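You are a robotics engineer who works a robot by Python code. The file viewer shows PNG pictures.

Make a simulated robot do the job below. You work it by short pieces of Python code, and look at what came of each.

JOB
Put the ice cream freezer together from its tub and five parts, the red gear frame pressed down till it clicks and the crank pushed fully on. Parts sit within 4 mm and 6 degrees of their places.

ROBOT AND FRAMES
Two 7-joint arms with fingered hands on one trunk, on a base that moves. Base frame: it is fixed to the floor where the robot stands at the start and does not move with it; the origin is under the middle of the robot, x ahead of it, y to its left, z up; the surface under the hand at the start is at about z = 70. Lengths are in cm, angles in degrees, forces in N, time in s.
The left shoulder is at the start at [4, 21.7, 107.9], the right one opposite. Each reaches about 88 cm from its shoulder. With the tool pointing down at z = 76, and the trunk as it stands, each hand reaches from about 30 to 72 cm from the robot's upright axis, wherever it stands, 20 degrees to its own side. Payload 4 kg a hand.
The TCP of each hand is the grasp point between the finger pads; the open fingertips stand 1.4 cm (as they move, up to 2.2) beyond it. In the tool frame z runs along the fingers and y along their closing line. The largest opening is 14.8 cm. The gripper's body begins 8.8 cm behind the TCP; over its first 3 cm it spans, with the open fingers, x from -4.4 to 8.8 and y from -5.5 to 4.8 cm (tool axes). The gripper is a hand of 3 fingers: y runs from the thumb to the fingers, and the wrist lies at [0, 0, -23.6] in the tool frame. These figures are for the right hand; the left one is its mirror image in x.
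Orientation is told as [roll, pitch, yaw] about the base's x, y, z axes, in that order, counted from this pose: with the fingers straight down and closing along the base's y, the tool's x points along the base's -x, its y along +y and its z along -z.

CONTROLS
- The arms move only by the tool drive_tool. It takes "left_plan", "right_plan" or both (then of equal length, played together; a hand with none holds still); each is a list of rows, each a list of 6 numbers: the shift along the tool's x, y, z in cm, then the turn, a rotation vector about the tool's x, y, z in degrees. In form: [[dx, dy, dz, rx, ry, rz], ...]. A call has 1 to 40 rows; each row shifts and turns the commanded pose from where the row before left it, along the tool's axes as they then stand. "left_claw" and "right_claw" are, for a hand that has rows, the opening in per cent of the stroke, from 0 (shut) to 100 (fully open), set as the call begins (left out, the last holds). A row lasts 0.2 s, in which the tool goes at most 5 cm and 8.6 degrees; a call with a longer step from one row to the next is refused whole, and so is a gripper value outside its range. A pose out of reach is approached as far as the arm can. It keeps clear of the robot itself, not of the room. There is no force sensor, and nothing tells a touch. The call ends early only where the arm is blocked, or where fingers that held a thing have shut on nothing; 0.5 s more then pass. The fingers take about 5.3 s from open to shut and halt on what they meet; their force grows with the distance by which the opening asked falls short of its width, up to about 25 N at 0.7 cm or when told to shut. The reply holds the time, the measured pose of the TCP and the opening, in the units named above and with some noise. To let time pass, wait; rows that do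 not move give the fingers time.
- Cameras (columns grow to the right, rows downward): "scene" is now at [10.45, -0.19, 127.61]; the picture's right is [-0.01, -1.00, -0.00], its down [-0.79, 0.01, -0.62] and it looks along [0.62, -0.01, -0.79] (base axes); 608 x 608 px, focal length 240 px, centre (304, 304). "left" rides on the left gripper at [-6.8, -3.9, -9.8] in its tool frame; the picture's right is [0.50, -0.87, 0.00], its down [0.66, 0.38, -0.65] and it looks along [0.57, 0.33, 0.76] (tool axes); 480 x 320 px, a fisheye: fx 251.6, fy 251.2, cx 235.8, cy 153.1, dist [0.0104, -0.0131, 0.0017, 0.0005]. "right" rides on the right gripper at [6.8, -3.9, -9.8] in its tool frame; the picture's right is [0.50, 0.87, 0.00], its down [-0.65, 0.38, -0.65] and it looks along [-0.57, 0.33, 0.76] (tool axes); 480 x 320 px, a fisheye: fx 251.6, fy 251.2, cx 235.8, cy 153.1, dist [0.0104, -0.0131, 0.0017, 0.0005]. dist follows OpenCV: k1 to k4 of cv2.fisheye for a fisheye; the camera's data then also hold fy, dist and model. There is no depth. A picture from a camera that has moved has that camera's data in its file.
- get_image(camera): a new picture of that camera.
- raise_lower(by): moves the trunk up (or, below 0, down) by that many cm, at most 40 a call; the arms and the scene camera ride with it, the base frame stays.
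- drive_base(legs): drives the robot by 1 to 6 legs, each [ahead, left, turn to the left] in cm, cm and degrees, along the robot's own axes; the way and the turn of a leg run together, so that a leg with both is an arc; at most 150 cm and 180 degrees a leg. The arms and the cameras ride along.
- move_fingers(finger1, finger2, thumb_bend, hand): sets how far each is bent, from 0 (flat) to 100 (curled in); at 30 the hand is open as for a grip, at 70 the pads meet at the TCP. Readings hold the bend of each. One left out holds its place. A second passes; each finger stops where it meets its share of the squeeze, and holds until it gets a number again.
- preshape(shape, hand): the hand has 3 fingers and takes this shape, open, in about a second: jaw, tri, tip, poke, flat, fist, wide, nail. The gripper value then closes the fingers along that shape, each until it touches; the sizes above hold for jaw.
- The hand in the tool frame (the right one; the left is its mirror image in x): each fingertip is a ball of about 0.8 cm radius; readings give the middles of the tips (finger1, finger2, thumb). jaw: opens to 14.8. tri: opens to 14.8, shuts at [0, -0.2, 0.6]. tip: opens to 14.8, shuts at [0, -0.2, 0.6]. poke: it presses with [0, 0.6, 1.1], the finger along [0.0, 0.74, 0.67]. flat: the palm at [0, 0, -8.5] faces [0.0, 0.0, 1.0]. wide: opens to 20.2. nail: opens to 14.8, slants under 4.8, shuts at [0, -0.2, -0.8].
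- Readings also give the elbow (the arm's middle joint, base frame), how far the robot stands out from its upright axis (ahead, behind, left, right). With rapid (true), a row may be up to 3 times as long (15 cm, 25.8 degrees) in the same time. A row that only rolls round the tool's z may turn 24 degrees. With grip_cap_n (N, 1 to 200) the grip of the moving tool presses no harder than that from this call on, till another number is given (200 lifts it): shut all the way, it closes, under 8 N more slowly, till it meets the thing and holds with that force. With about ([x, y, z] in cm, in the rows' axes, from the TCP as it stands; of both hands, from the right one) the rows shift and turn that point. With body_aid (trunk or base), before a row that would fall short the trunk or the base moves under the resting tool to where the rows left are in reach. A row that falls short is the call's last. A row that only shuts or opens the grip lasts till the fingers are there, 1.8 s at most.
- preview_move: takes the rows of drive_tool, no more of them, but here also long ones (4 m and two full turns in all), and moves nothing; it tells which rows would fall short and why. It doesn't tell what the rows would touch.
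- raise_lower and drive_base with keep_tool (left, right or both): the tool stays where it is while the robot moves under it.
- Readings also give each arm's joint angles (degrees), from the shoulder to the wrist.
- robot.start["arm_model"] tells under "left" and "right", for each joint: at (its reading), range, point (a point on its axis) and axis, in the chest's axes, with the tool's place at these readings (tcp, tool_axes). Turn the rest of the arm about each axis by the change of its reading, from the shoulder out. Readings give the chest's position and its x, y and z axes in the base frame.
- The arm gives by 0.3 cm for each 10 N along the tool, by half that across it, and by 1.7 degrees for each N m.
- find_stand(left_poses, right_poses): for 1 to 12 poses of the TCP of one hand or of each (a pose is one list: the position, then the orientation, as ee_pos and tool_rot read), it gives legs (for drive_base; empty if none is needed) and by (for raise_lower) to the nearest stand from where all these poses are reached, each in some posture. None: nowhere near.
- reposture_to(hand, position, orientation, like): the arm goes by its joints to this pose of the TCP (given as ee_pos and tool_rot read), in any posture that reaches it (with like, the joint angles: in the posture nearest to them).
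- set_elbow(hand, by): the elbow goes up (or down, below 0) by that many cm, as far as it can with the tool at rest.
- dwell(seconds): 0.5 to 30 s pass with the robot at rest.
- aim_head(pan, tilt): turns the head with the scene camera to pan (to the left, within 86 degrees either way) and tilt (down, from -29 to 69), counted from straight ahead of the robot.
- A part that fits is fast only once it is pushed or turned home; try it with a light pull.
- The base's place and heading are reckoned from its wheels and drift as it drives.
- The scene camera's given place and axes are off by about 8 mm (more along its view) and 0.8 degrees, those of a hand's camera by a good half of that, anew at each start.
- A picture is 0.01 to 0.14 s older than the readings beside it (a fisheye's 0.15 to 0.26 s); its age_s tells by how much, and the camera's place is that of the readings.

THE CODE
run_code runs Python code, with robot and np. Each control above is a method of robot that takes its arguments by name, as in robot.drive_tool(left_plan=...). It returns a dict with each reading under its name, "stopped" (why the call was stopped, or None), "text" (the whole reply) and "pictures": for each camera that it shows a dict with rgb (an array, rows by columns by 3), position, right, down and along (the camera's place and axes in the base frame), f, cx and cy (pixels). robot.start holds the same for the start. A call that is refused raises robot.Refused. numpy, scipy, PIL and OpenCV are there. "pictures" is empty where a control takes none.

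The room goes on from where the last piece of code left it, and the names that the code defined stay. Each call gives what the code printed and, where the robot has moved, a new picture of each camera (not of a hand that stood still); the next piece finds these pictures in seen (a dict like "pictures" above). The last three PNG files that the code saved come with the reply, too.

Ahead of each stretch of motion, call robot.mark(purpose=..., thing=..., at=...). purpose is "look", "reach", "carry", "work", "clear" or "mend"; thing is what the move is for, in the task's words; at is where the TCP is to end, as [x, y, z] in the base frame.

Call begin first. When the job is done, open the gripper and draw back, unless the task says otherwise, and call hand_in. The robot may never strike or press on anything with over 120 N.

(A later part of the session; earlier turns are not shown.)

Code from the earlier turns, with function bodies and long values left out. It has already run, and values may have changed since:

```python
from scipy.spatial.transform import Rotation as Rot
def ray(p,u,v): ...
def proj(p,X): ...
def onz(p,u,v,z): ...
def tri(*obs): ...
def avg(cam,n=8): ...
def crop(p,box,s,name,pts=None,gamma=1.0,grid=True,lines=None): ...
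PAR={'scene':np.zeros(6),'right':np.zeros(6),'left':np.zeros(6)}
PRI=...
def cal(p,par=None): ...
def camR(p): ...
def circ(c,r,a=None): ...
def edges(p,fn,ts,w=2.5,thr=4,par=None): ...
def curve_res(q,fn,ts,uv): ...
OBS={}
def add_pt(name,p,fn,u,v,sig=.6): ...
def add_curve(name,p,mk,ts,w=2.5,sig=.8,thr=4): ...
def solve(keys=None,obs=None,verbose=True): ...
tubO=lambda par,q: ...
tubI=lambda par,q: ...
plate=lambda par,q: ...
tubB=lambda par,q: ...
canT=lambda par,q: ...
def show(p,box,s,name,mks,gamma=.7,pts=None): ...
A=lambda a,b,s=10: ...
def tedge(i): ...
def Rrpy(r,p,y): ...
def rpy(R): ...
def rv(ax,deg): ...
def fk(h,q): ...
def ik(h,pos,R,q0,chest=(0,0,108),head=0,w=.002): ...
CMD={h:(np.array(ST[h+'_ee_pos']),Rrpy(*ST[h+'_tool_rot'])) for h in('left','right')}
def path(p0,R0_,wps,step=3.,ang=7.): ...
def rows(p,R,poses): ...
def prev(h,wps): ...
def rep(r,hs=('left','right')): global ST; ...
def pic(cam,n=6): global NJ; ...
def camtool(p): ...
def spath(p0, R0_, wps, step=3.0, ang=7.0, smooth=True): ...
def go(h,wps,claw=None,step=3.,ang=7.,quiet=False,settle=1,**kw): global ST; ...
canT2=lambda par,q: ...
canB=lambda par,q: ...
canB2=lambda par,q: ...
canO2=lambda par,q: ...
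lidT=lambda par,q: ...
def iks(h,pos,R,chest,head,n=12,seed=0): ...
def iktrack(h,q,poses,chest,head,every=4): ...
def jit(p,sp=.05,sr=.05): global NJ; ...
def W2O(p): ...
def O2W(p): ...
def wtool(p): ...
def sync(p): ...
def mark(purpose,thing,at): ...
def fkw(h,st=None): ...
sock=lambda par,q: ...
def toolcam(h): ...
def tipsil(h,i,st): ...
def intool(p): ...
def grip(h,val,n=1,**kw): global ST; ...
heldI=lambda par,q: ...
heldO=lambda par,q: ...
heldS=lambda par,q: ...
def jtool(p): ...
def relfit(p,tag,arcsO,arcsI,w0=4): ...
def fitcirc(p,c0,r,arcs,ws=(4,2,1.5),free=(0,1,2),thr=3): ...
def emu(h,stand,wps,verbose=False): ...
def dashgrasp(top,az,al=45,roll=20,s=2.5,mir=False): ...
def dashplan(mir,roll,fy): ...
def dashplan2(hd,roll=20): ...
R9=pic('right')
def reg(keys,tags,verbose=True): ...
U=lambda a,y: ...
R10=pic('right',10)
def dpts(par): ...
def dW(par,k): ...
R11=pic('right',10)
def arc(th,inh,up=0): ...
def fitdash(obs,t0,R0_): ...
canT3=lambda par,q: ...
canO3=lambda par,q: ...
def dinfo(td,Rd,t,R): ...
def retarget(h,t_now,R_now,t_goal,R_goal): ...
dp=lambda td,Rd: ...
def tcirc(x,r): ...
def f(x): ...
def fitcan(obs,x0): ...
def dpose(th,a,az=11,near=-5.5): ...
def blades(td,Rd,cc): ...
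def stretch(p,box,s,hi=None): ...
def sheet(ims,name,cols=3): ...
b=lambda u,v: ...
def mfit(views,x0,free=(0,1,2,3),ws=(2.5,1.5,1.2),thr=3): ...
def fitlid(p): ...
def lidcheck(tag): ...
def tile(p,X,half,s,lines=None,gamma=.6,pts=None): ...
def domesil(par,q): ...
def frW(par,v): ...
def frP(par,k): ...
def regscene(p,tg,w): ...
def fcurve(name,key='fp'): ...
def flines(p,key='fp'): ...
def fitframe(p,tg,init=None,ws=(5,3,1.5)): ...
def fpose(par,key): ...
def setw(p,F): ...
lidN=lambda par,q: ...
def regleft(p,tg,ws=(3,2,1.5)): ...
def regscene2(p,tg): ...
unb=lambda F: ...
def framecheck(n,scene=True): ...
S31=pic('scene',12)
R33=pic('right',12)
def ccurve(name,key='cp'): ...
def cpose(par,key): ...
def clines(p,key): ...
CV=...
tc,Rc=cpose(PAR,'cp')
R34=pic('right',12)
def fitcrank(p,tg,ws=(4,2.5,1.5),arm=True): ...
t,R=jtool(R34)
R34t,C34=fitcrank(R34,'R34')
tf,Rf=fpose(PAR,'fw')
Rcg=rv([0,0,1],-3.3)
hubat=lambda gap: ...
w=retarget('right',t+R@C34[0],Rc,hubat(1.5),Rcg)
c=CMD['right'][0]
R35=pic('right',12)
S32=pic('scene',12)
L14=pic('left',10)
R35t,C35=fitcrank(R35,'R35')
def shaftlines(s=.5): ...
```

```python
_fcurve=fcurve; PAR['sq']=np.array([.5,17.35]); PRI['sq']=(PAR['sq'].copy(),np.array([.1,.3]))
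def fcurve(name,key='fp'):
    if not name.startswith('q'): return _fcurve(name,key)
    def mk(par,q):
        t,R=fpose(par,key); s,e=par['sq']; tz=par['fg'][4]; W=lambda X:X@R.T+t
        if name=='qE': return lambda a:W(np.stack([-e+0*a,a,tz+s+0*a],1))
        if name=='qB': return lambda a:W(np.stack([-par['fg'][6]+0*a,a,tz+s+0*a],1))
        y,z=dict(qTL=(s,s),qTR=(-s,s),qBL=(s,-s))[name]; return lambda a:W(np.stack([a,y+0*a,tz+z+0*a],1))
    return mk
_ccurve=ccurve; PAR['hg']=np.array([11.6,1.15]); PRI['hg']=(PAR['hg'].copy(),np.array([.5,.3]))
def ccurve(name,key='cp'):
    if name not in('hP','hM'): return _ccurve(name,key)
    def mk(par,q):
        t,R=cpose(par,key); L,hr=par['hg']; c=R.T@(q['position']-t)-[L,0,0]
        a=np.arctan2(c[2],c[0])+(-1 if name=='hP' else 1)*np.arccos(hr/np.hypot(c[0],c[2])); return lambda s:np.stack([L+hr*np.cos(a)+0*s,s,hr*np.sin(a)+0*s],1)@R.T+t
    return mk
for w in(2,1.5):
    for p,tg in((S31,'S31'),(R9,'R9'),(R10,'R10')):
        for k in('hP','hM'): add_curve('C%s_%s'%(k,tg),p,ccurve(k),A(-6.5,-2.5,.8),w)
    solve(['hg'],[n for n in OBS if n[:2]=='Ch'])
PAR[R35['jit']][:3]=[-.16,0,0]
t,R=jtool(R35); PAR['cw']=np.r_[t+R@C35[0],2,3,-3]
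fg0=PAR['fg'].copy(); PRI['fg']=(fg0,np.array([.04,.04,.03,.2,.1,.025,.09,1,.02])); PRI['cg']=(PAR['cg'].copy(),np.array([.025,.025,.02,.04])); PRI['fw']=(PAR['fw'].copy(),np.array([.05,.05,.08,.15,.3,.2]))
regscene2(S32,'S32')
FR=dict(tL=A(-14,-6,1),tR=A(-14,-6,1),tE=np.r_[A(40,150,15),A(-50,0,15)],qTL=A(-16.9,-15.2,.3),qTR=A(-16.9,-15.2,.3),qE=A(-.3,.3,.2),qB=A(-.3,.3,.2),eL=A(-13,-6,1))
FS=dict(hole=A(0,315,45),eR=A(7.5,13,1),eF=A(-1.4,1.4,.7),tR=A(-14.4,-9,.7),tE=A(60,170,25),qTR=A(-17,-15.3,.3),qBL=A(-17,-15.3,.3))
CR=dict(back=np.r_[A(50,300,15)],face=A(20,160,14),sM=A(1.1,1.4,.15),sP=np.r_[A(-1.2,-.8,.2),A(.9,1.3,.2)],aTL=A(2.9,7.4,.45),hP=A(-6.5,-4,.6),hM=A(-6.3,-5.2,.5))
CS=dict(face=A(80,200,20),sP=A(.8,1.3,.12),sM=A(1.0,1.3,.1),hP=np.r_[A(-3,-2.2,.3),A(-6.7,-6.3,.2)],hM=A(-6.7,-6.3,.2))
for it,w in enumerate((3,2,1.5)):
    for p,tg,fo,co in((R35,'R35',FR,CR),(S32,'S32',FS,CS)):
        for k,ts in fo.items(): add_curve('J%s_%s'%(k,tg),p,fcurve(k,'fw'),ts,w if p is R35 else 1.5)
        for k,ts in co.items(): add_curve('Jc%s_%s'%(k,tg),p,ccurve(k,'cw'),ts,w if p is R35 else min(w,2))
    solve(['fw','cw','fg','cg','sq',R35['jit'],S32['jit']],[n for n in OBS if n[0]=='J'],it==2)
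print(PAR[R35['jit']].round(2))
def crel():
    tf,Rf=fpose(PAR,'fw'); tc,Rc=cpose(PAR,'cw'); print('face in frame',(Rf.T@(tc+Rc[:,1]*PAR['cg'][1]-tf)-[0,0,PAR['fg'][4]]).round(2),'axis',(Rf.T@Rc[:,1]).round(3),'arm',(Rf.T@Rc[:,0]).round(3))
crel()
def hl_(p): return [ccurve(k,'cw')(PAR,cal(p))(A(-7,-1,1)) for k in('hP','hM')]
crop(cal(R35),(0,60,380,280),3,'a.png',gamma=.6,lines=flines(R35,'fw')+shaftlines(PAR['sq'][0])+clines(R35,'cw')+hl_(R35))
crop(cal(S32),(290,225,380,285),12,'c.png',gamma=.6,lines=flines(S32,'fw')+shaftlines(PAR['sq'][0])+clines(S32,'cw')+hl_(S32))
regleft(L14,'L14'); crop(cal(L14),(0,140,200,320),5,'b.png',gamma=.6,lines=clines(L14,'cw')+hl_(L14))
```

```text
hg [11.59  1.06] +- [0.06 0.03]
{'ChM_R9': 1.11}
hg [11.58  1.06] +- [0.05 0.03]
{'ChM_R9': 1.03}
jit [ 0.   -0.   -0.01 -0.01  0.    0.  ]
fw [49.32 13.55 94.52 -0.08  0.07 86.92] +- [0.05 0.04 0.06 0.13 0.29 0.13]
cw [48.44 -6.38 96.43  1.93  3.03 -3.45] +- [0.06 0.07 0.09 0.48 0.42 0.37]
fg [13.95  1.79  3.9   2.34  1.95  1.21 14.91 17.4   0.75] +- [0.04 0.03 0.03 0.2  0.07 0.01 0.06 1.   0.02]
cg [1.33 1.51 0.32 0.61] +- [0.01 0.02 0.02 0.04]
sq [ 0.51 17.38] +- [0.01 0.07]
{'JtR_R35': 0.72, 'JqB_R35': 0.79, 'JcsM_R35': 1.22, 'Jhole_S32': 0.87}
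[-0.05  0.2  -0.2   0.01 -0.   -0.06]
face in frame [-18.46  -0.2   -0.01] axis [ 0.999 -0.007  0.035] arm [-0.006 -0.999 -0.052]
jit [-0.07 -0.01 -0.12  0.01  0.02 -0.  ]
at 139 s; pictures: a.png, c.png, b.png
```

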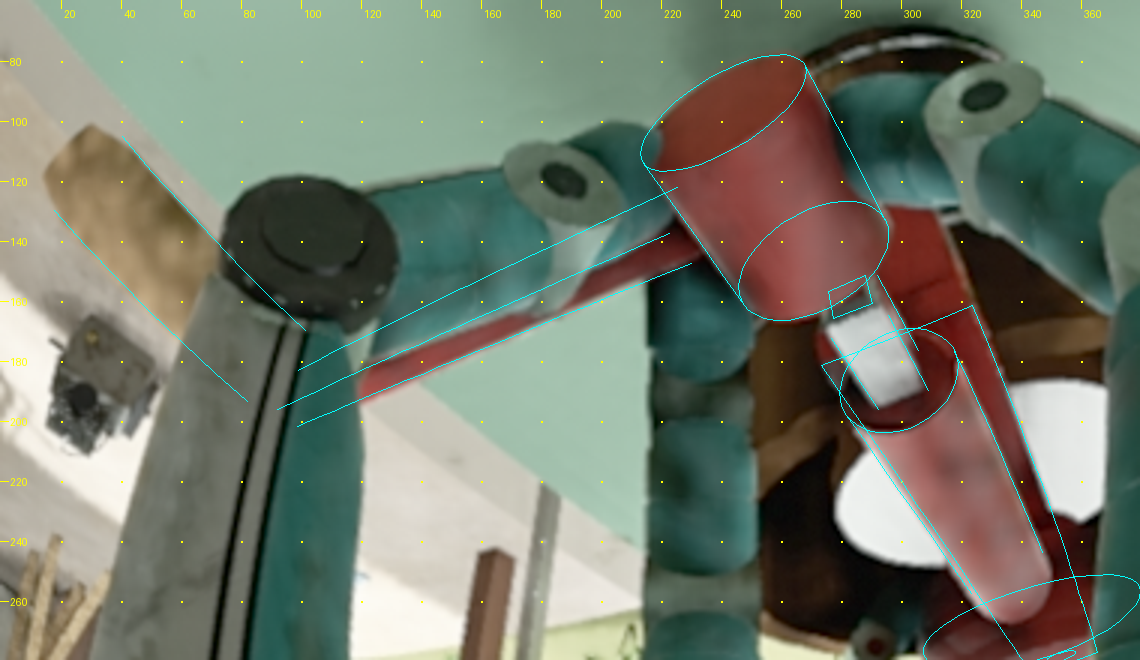

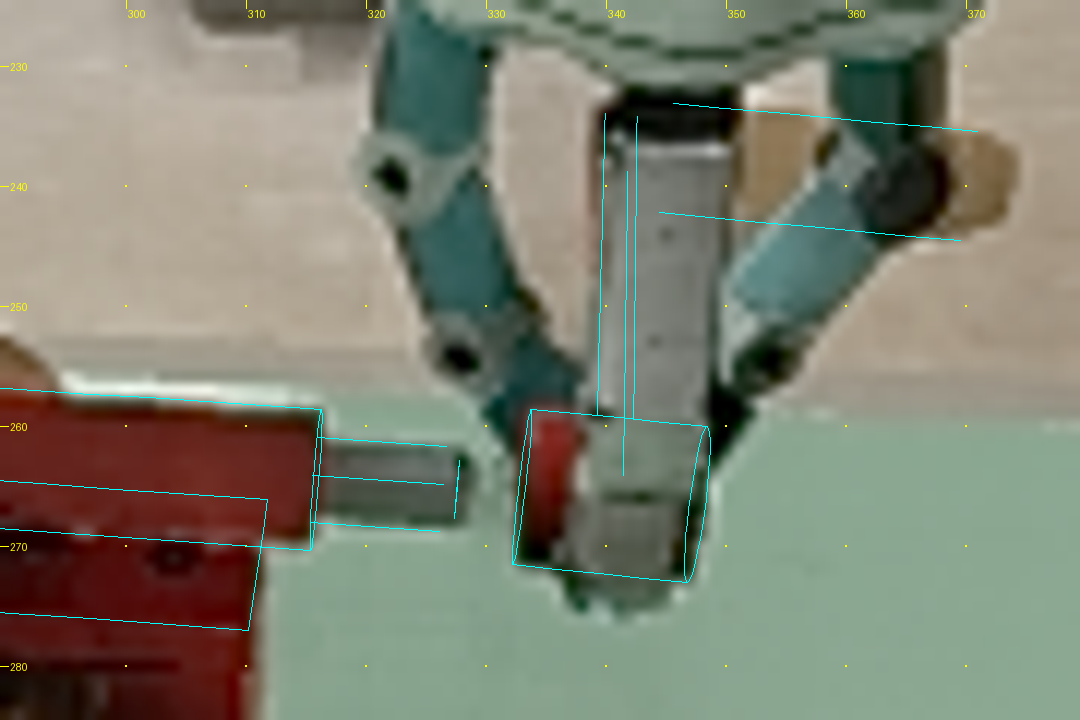

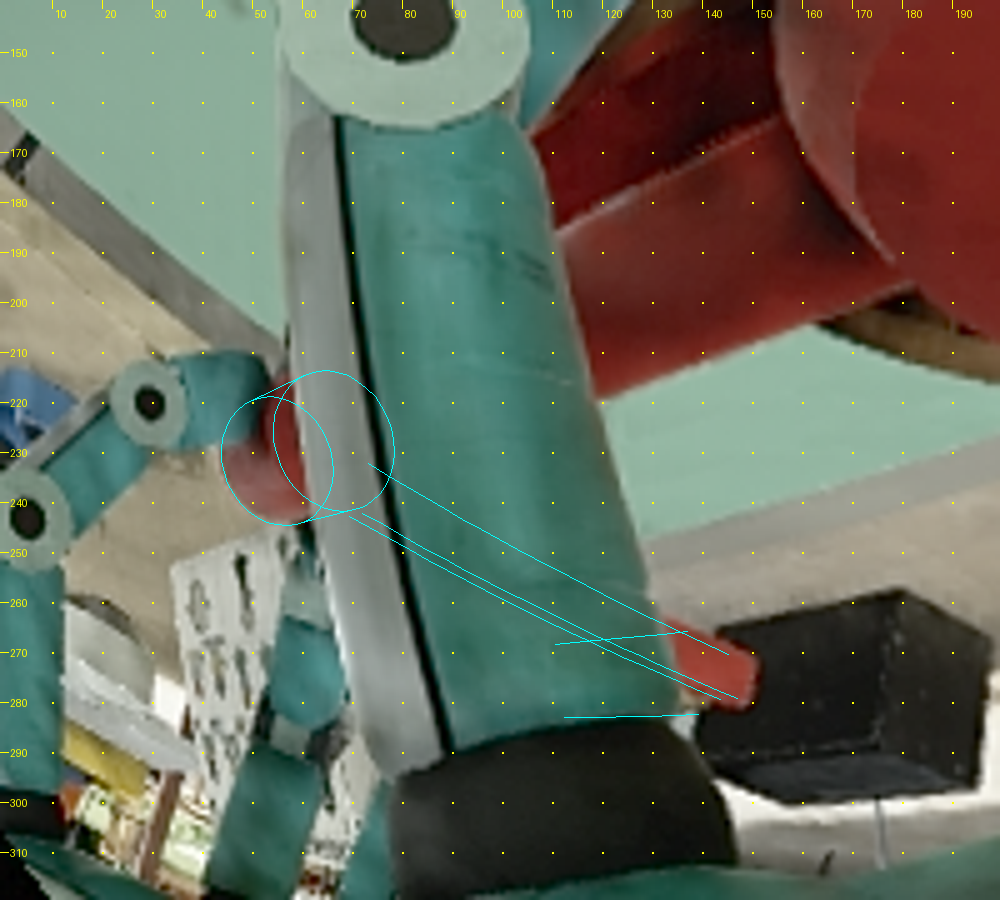

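```python
tf,Rf=fpose(PAR,'fw'); tc,Rc=cpose(PAR,'cw'); Rcg=Rf@rv([0,0,1],-90); ex=Rf[:,0]
faceat=lambda x:tf+Rf@[x-PAR['cg'][1],0,PAR['fg'][4]]
w=retarget('right',tc,Rc,faceat(-18.1),Rcg)
go('right',[(w[0],w[1],.25),(w[0]+ex*1.3,None,.35)],ang=2)
NK=35; Rprev=R35
def crankcheck():
    global NK,Rprev
    NK+=1; p=pic('right',10); jit(p,.2,.12); s=pic('scene',10); jit(s); tr,ts_='R%d'%NK,'SK%d'%NK
    PAR[p['jit']][:]=PAR[Rprev['jit']]; t0,R0_=jtool(Rprev); t,R=jtool(p); tc,Rc=cpose(PAR,'cw'); tc=t+R@R0_.T@(tc-t0); Rc=R@R0_.T@Rc
    az=np.degrees(np.arctan2(Rc[1,0],Rc[0,0])); PAR['cw']=np.r_[tc,np.degrees(Rot.from_matrix(rv([0,0,1],-az)@Rc).as_rotvec())[:2],az]; print('if rigid:',end=' '); crel()
    regscene2(s,ts_)
    for it,w in enumerate((4,2.5,1.5)):
        for q,tg,fo,co in((p,tr,dict(tL=A(-13,-6,1),tR=A(-13,-6,1),tE=A(60,130,15),eL=A(-12,-6,1)),CR),(s,ts_,{},CS)):
            for k,ts in fo.items(): add_curve('N%s_%s'%(k,tg),q,fcurve(k,'fw'),ts,w if q is p else 1.5)
            for k,ts in co.items(): add_curve('Nc%s_%s'%(k,tg),q,ccurve(k,'cw'),ts,w if q is p else min(w,2))
        add_curve('Nlid_'+tr,p,lidN,np.r_[A(-55,10,8),A(205,245,8)],w)
        solve(['cw',p['jit']],[n for n in OBS if n[0]=='N' and n.split('_')[-1] in(tr,ts_)],it==2)
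    print(PAR[p['jit']].round(2)); crel(); Rprev=p
    crop(cal(p),(0,60,380,280),3,'a.png',gamma=.6,lines=flines(p,'fw')+clines(p,'cw')+hl_(p)); crop(p,(200,70,350,230),6,'b.png',gamma=.6)
    crop(cal(s),(280,225,370,295),11,'c.png',gamma=.6)
    return p,s
R36,S33=crankcheck()
```

```text
t 141.6 stopped None chest [-2.17, -1.91, 107.88] base [-2.59, -1.83, 3.1]
right [49.38, -5.05, 97.28] [-3.1, -1.8, 26.6] cmd [49.26 -4.84 97.27] [-3.  -1.6 27.1] w 1.94 q [101.9, 18.1, -83.7, 88.7, -126.9, 126.1, 93.6] elbow [37.79, -29.94, 115.66] tips [[2.38, 1.31, 0.49], [-0.93, 0.37, 0.52], [0.04, -1.17, 0.52]] bend [60.0, 70.0, 67.0]
if rigid: face in frame [-16.74  -0.02  -0.08] axis [ 1.    -0.007  0.003] arm [-0.007 -1.     0.004]
jit [ 0.01 -0.01 -0.01 -0.01  0.   -0.  ]
cw [48.38 -4.81 96.48  0.65 -0.77 -2.95] +- [0.03 0.05 0.06 0.43 0.36 0.3 ]
{'NtR_R36': 0.83, 'NcsM_R36': 1.27, 'NcaTL_R36': 0.72, 'NchP_R36': 0.68, 'Ncface_SK36': 0.66, 'NcsP_SK36': 1.11}
[ 0.01  0.08 -0.13  0.06  0.07  0.05]
face in frame [-16.89  -0.04   0.  ] axis [1.    0.002 0.013] arm [ 0.002 -1.     0.015]
at 142 s; pictures: scene, right, a.png, b.png, c.png
```

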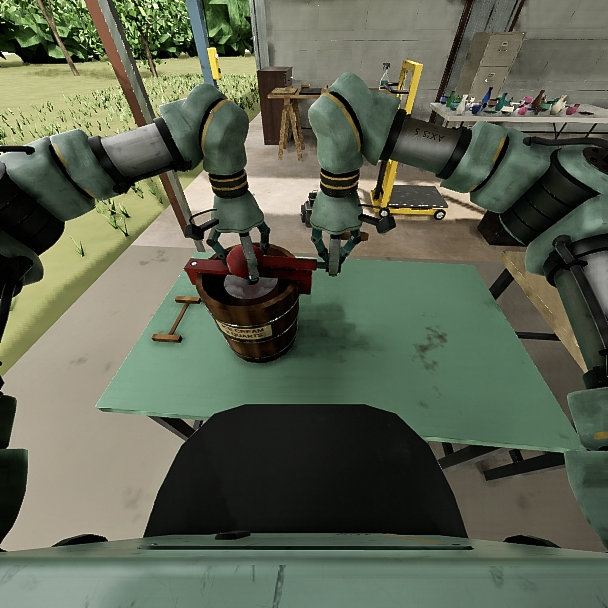

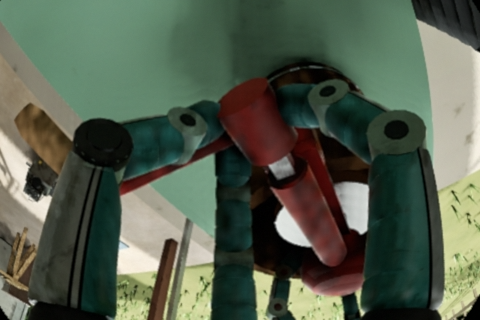

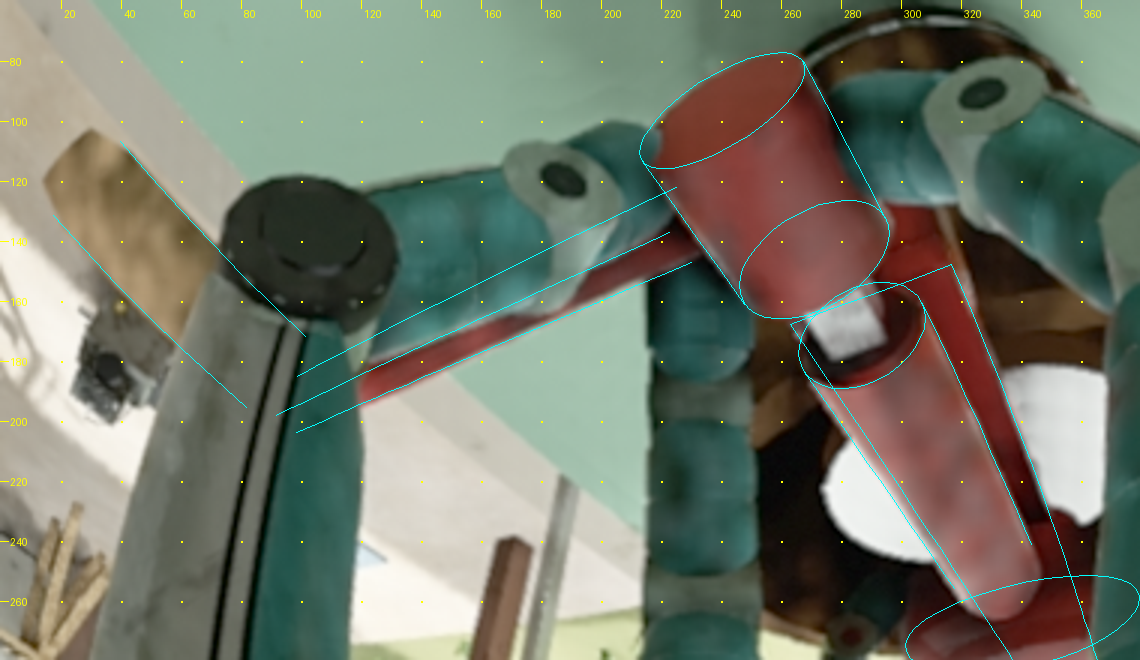

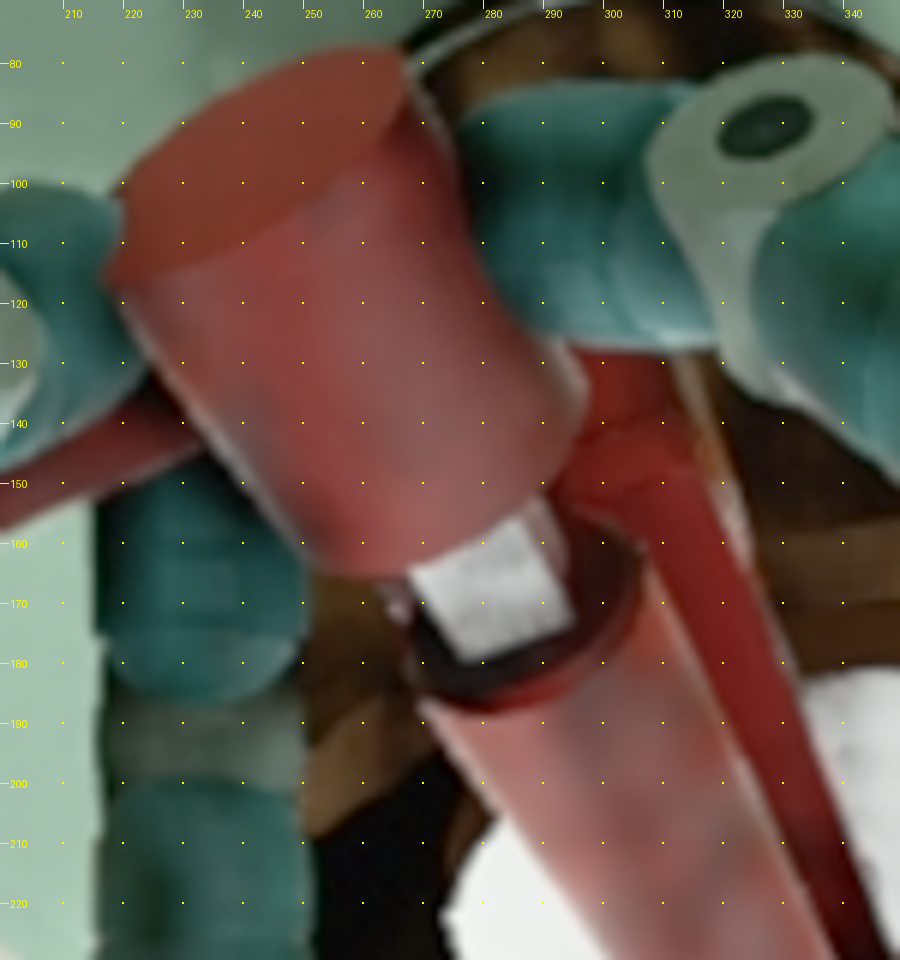

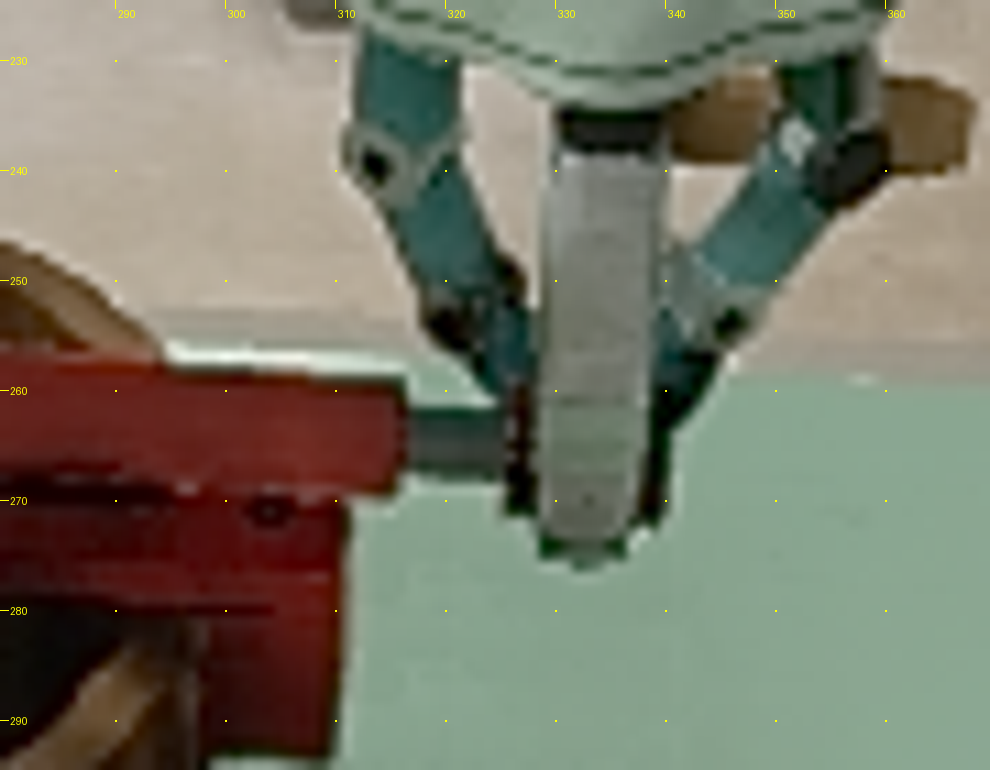

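```python
print(CMD['right'][0], rpy(CMD['right'][1]), CMD['left'][0], ex)
import inspect
crankcheck()
```

```text
[49.25836523 -4.83955977 97.27439882] [-3.04926297 -1.55178642 27.06830943] [49.58 13.3  96.1 ] [ 0.05374978  0.99855333 -0.00148632]
if rigid: face in frame [-16.89  -0.04   0.  ] axis [1.    0.002 0.013] arm [ 0.002 -1.     0.015]
jit [ 0.01 -0.01 -0.01 -0.01  0.   -0.  ]
cw [48.38 -4.82 96.48  0.64 -0.8  -2.98] +- [0.03 0.05 0.06 0.43 0.36 0.3 ]
{'NtR_R37': 0.82, 'NcsM_R37': 1.27, 'NcaTL_R37': 0.72, 'NchP_R37': 0.61, 'Ncface_SK37': 0.63, 'NcsP_SK37': 1.09}
[ 0.    0.07 -0.13  0.06  0.07  0.05]
face in frame [-16.89  -0.04   0.  ] axis [1.    0.002 0.013] arm [ 0.002 -1.     0.015]
at 142 s; pictures: a.png, b.png, c.png
```

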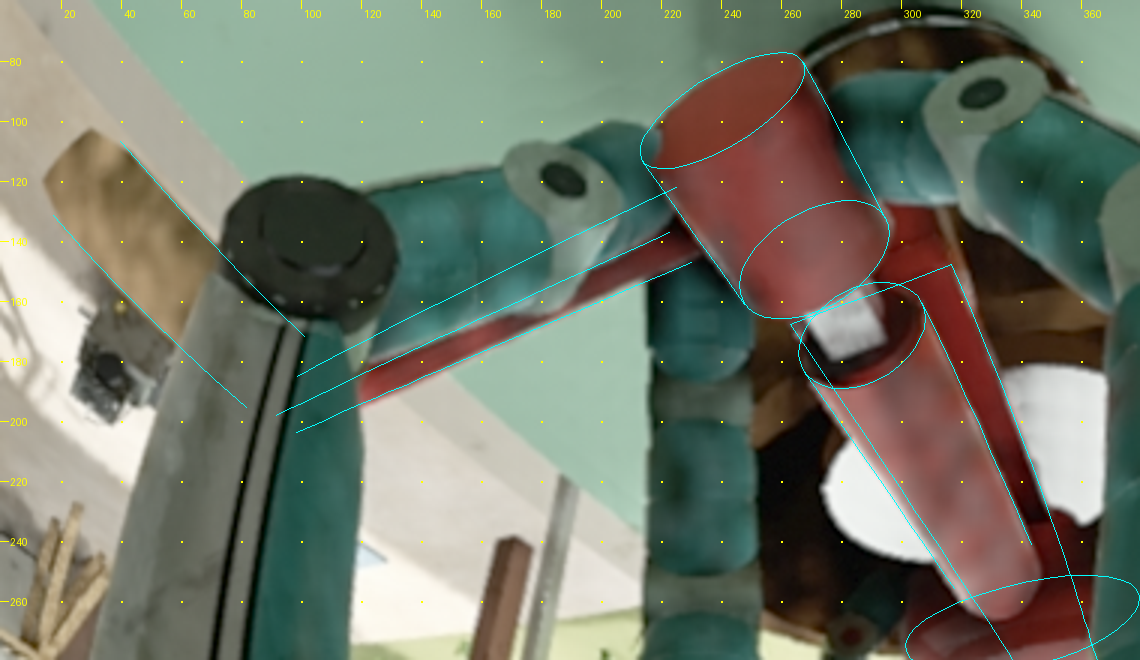

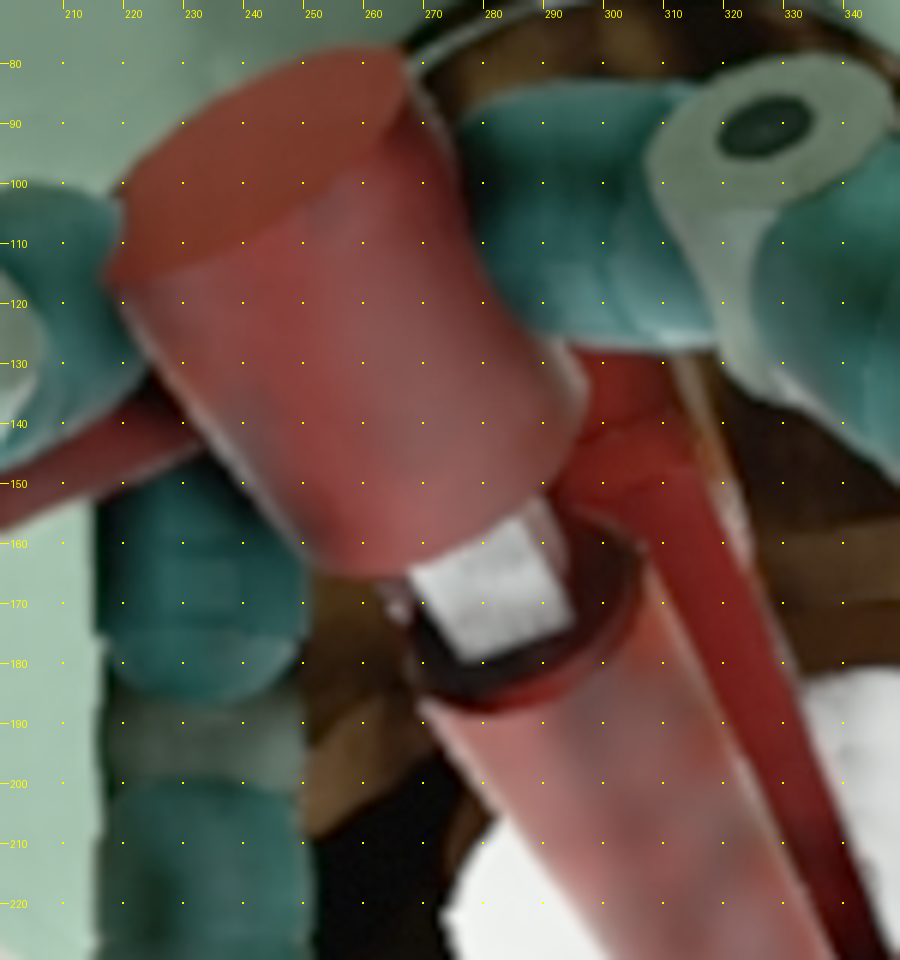

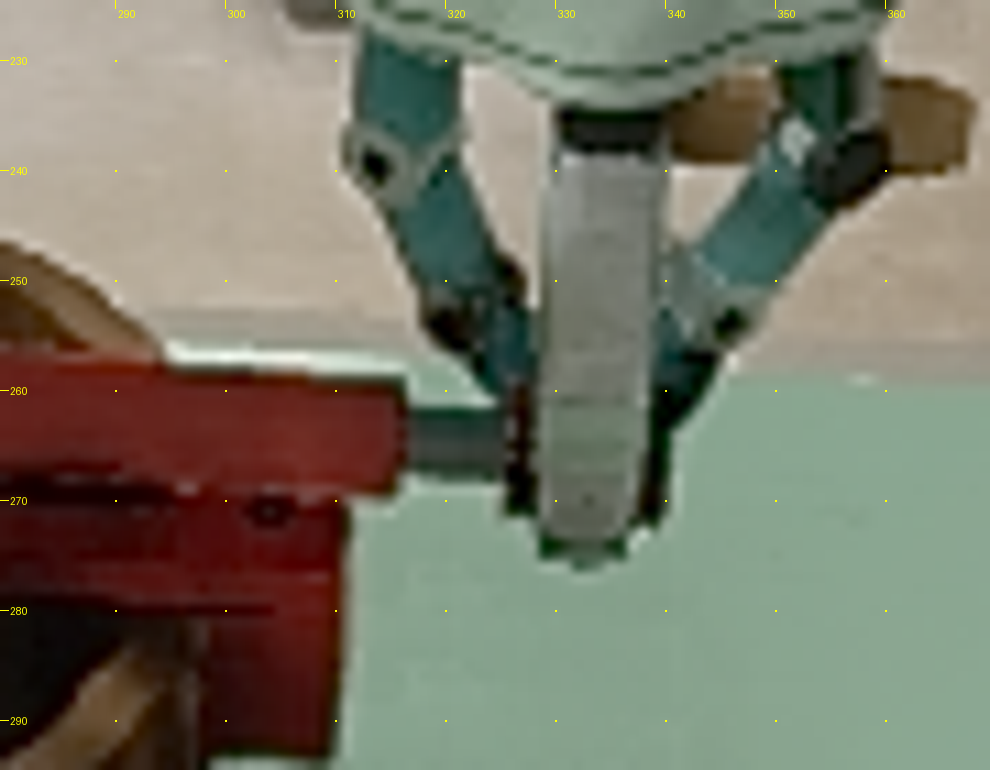

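```python
tgt=CMD['right'][0]+ex*2.2
mark('work','crank',tgt)
r=go('right',[(tgt,None)],step=.35)
print(r['text'])
crankcheck()
```

```text
t 144.2 stopped None chest [-2.08, -1.91, 107.77] base [-2.59, -1.84, 3.1]
right [49.47, -3.11, 97.36] [-3.1, -1.5, 26.5] cmd [49.38 -2.64 97.27] [-3.  -1.6 27.1] w 1.99 q [102.0, 14.9, -84.1, 85.7, -126.9, 126.1, 94.0] elbow [38.24, -27.8, 115.68] tips [[2.51, 1.15, 0.41], [-0.77, 0.35, 0.43], [-0.04, -1.5, 0.5]] bend [60.0, 70.0, 66.0]
t: 144.2
left_ee_pos: [49.61, 13.13, 96.27]
left_tool_rot: [0.7, 0.2, 176.3]
left_grip_width: 7.37
left_shape: jaw
left_bend: [50.0, 52.0, 48.0]
left_fingertips: [[-3.98, 2.04, 0.48], [3.58, 1.78, 0.58], [0.07, -4.69, 0.47]]
left_joint angles: [102.3, 26.9, -87.2, 88.6, -120.4, 120.8, 104.6]
left_elbow: [32.79, 35.69, 115.39]
right_ee_pos: [49.47, -3.11, 97.36]
right_tool_rot: [-3.1, -1.5, 26.5]
right_grip_width: 1.99
right_shape: jaw
right_bend: [60.0, 70.0, 66.0]
right_fingertips: [[2.51, 1.15, 0.41], [-0.77, 0.35, 0.43], [-0.04, -1.5, 0.5]]
right_joint angles: [102.0, 14.9, -84.1, 85.7, -126.9, 126.1, 94.0]
right_elbow: [38.24, -27.8, 115.68]
right joints allow a turn about the tool's z of: [100.0, -270.0]
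trunk travel left (down, up): [-24.8, 25.7]
robot x, y, heading: [-2.59, -1.84, 3.1]
stands out: [59.2, 27.6, 42.1, 34.8]
chest position: [-2.08, -1.91, 107.77]
chest axes: [[0.9985, 0.0553, -0.0024], [-0.0553, 0.9985, 0.0006], [0.0025, -0.0005, 1.0]]
head pan, tilt: [0.0, 48.1]
if rigid: face in frame [-15.02   0.09   0.11] axis [1.   0.   0.01] arm [ 0.   -1.    0.01]
jit [ 0. -0. -0. -0.  0. -0.]
cw [48.46 -3.13 96.52  1.3   0.05 -2.08] +- [0.03 0.04 0.06 0.48 0.37 0.29]
{'NtR_R38': 0.81, 'NcsM_R38': 1.5, 'NcaTL_R38': 0.61, 'NchM_R38': 0.61, 'NcsP_SK38': 0.86, 'NcsM_SK38': 0.86}
[ 0.09  0.09 -0.22  0.05  0.04  0.02]
face in frame [-15.2   -0.01   0.06] axis [1.    0.018 0.024] arm [ 0.018 -1.     0.   ]
at 144 s; pictures: scene, right, a.png, b.png, c.png
```

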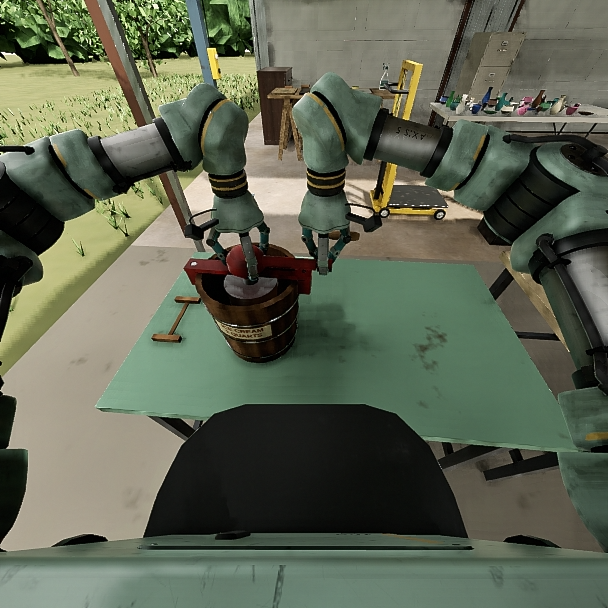

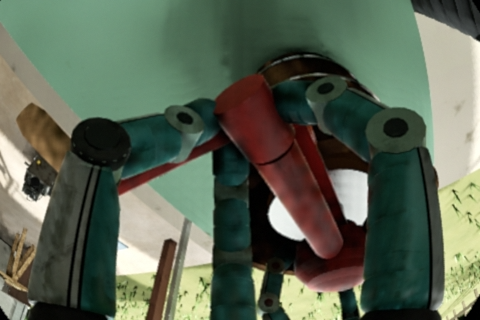

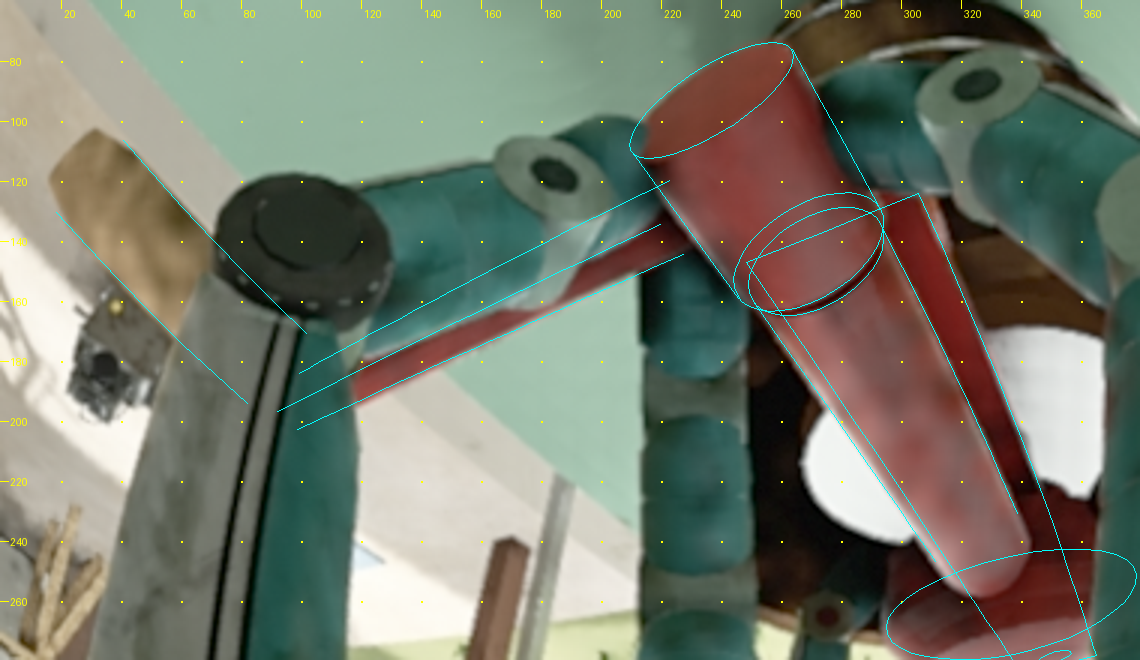

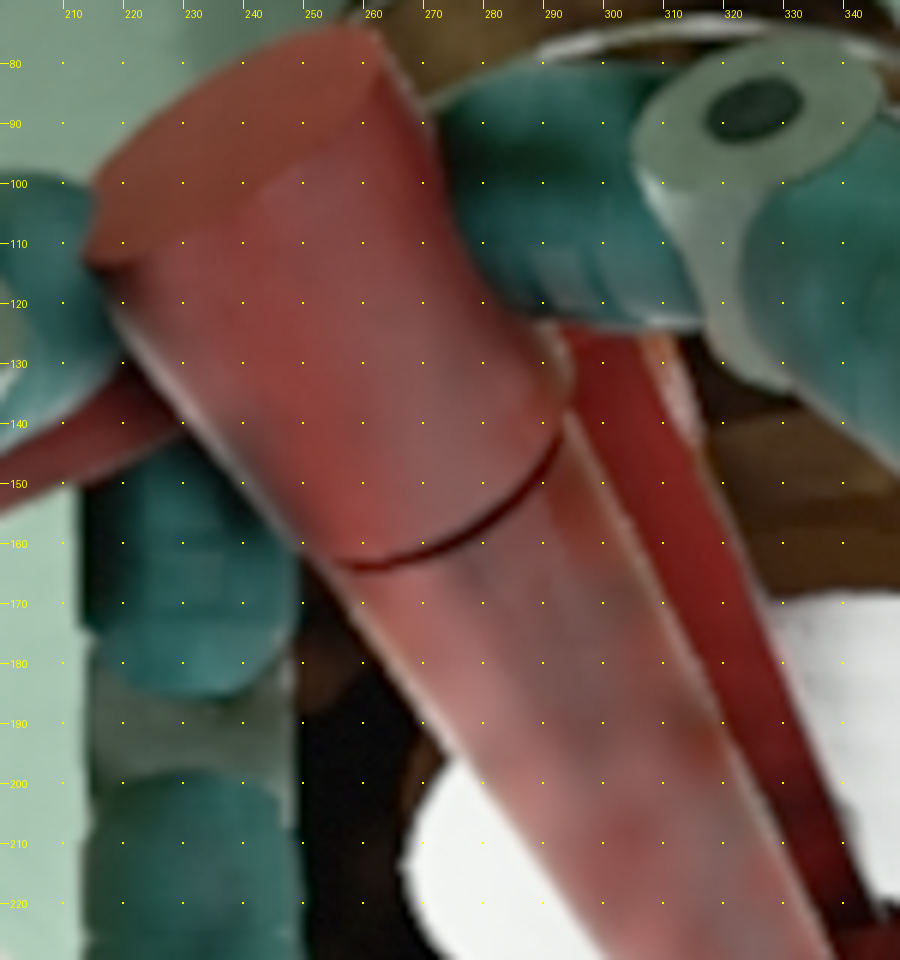

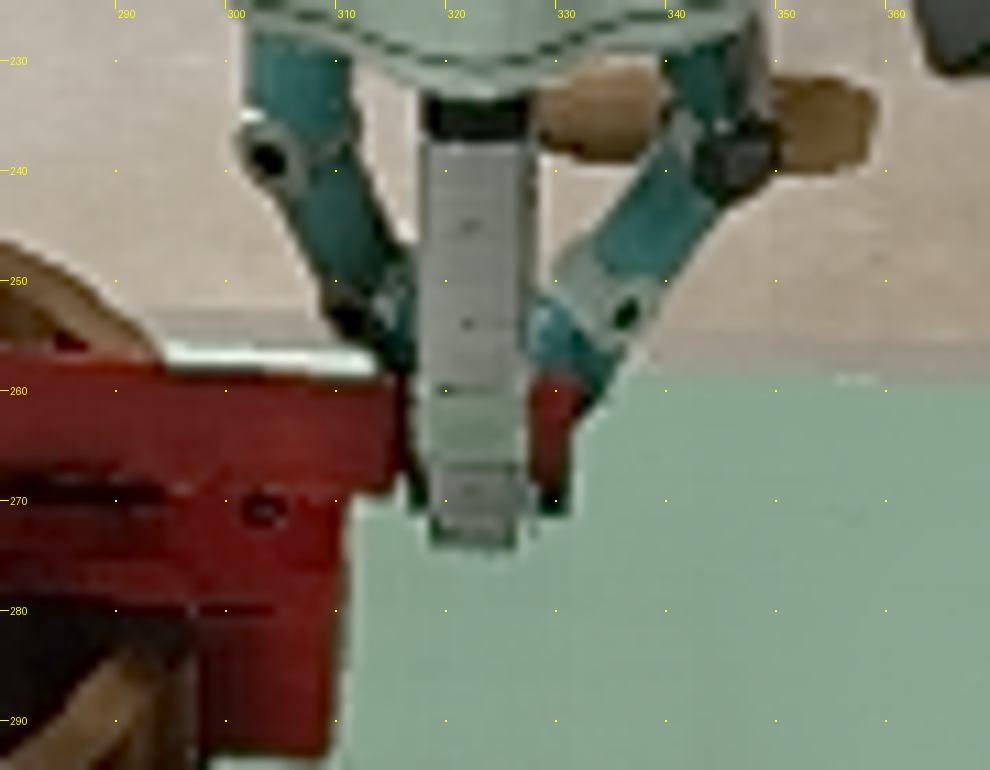

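```python
def both(dl,dr,n=3,settle=1):
    pl=[list(np.r_[CMD['left'][1].T@np.array(dl)/n,0,0,0]) for i in range(n)]+[[0.]*6]*settle
    pr=[list(np.r_[CMD['right'][1].T@np.array(dr)/n,0,0,0]) for i in range(n)]+[[0.]*6]*settle
    r=robot.drive_tool(left_plan=[[float(v) for v in q] for q in pl],right_plan=[[float(v) for v in q] for q in pr])
    CMD['left']=(CMD['left'][0]+np.array(dl),CMD['left'][1]); CMD['right']=(CMD['right'][0]+np.array(dr),CMD['right'][1])
    print('stopped',r['stopped'])
    for h in('left','right'): print(h,r[h+'_ee_pos'],r[h+'_tool_rot'],'cmd',CMD[h][0].round(2),'w',r[h+'_grip_width'],r[h+'_bend'])
    return r
print(CMD['left'][1].round(3),CMD['right'][1].round(3))
```

```text
[[ 0.998 -0.061  0.002]
 [-0.061 -0.998 -0.012]
 [ 0.003  0.012 -1.   ]] [[-0.89  -0.453  0.048]
 [-0.455  0.89  -0.035]
 [-0.027 -0.053 -0.998]]
at 144 s; pictures: none, as the robot has not moved
```

```python
Pbefore=pic('right',10)
mark('work','crank',CMD['right'][0]+ex*.5)
r=both(-ex*.25,ex*.5,3)
crankcheck()
```

```text
stopped None
left [49.61, 13.02, 96.3] [0.6, 0.2, 176.4] cmd [49.57 13.05 96.1 ] w 7.42 [51.0, 53.0, 47.0]
right [49.49, -2.94, 97.36] [-3.2, -1.5, 26.1] cmd [49.4  -2.14 97.27] w 1.98 [60.0, 71.0, 66.0]
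if rigid: face in frame [-15.18  -0.03   0.01] axis [1.    0.009 0.019] arm [ 0.009 -1.     0.   ]
jit [ 0.   -0.01 -0.   -0.    0.    0.  ]
cw [48.48 -3.07 96.47  0.7   0.18 -2.4 ] +- [0.03 0.04 0.05 0.56 0.36 0.29]
{'NtR_R39': 0.77, 'NcsM_R39': 0.75, 'NcaTL_R39': 0.64}
[ 0.06  0.25 -0.21  0.07  0.06  0.05]
face in frame [-15.14  -0.04  -0.01] axis [1.    0.012 0.014] arm [ 0.012 -1.    -0.002]
at 145 s; pictures: scene, a.png, b.png, c.png
```

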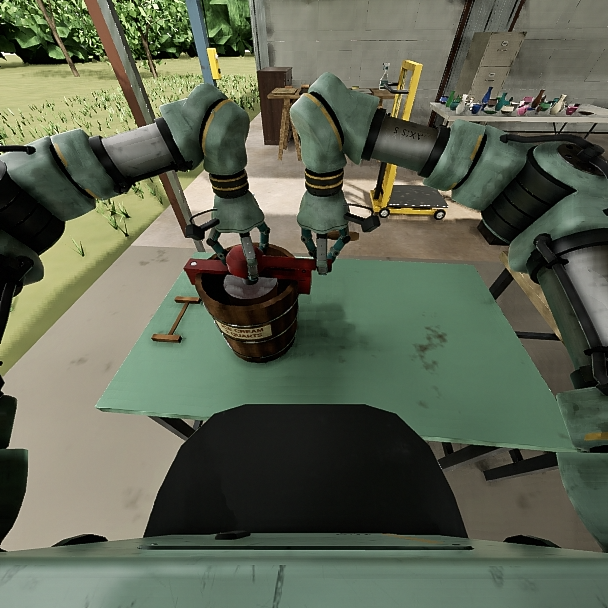

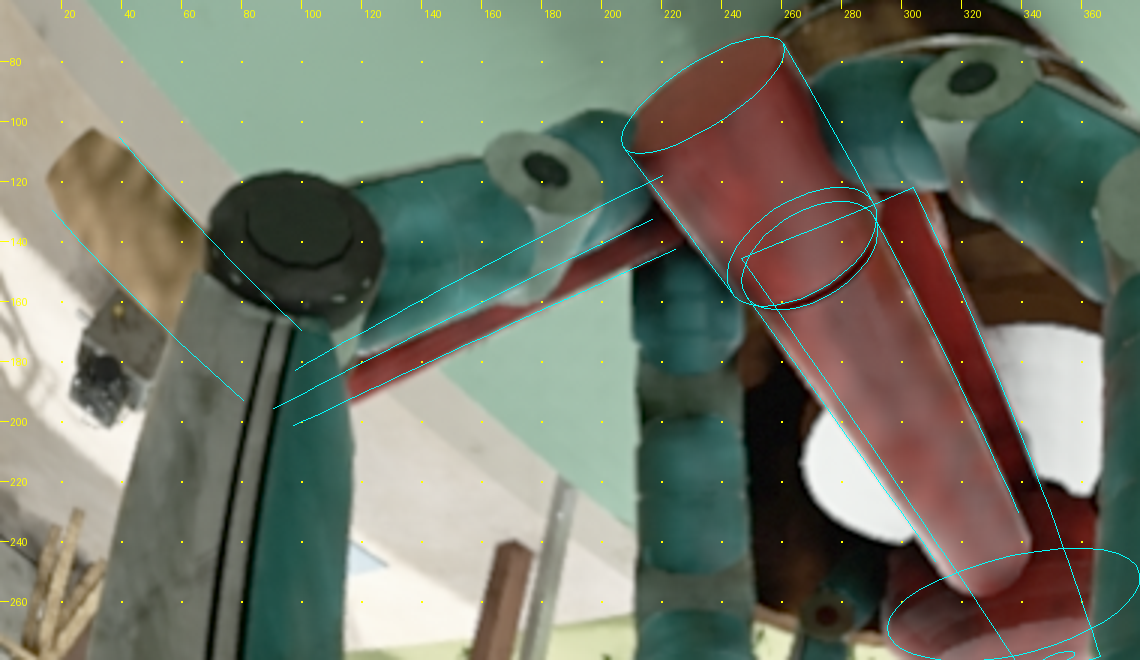

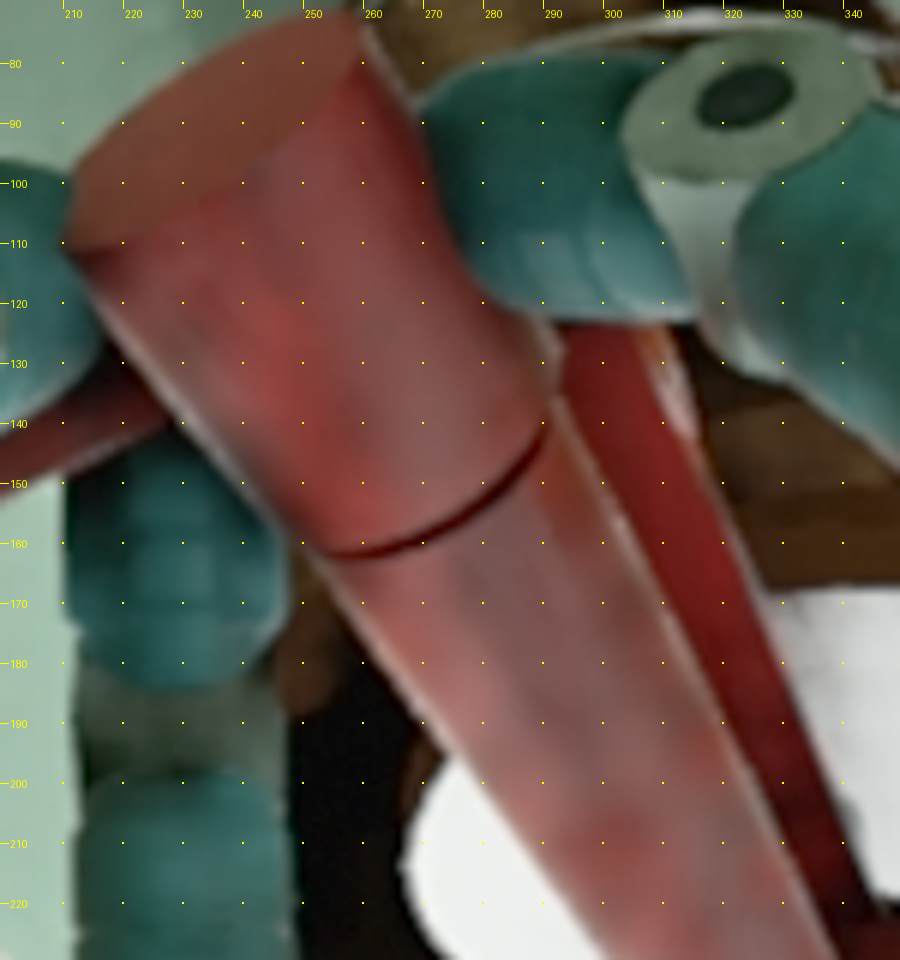

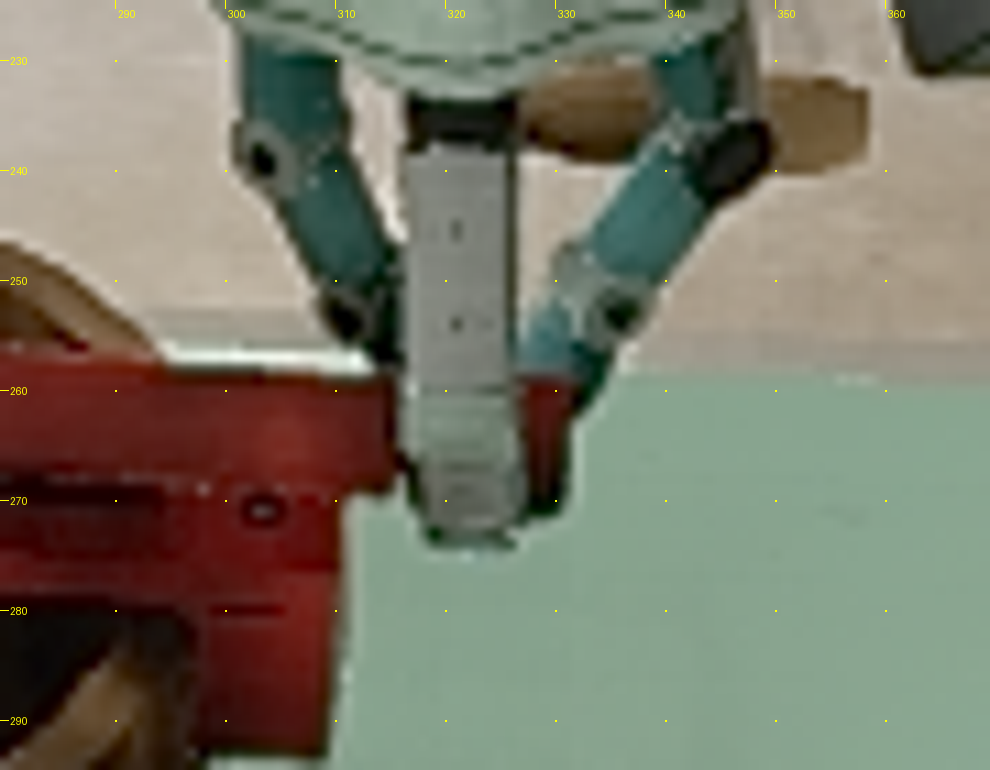

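```python
Ppress=pic('right',10)
mark('work','crank',CMD['right'][0]-ex*1.25)
r=both(ex*.25,-ex*1.25,4)
crankcheck()
```

```text
stopped None
left [49.47, 13.15, 96.31] [0.7, 0.2, 176.3] cmd [49.58 13.3  96.1 ] w 7.43 [51.0, 53.0, 48.0]
right [49.41, -3.46, 97.36] [-3.0, -1.9, 26.7] cmd [49.34 -3.39 97.27] w 1.87 [60.0, 70.0, 67.0]
if rigid: face in frame [-15.54   0.01   0.14] axis [1.    0.02  0.022] arm [ 0.02  -1.     0.005]
jit [-0.01 -0.   -0.01  0.01  0.01 -0.01]
cw [48.46 -3.2  96.43  2.71  0.34 -2.68] +- [0.03 0.06 0.07 0.7  0.45 0.28]
{'NtR_R40': 0.76, 'Ncface_R40': 0.61, 'Ncface_SK40': 1.38}
[ 0.09  0.26 -0.3   0.05  0.1   0.02]
face in frame [-15.28  -0.03   0.  ] axis [0.999 0.007 0.049] arm [ 0.007 -1.    -0.005]
at 147 s; pictures: scene, right, a.png, b.png, c.png
```

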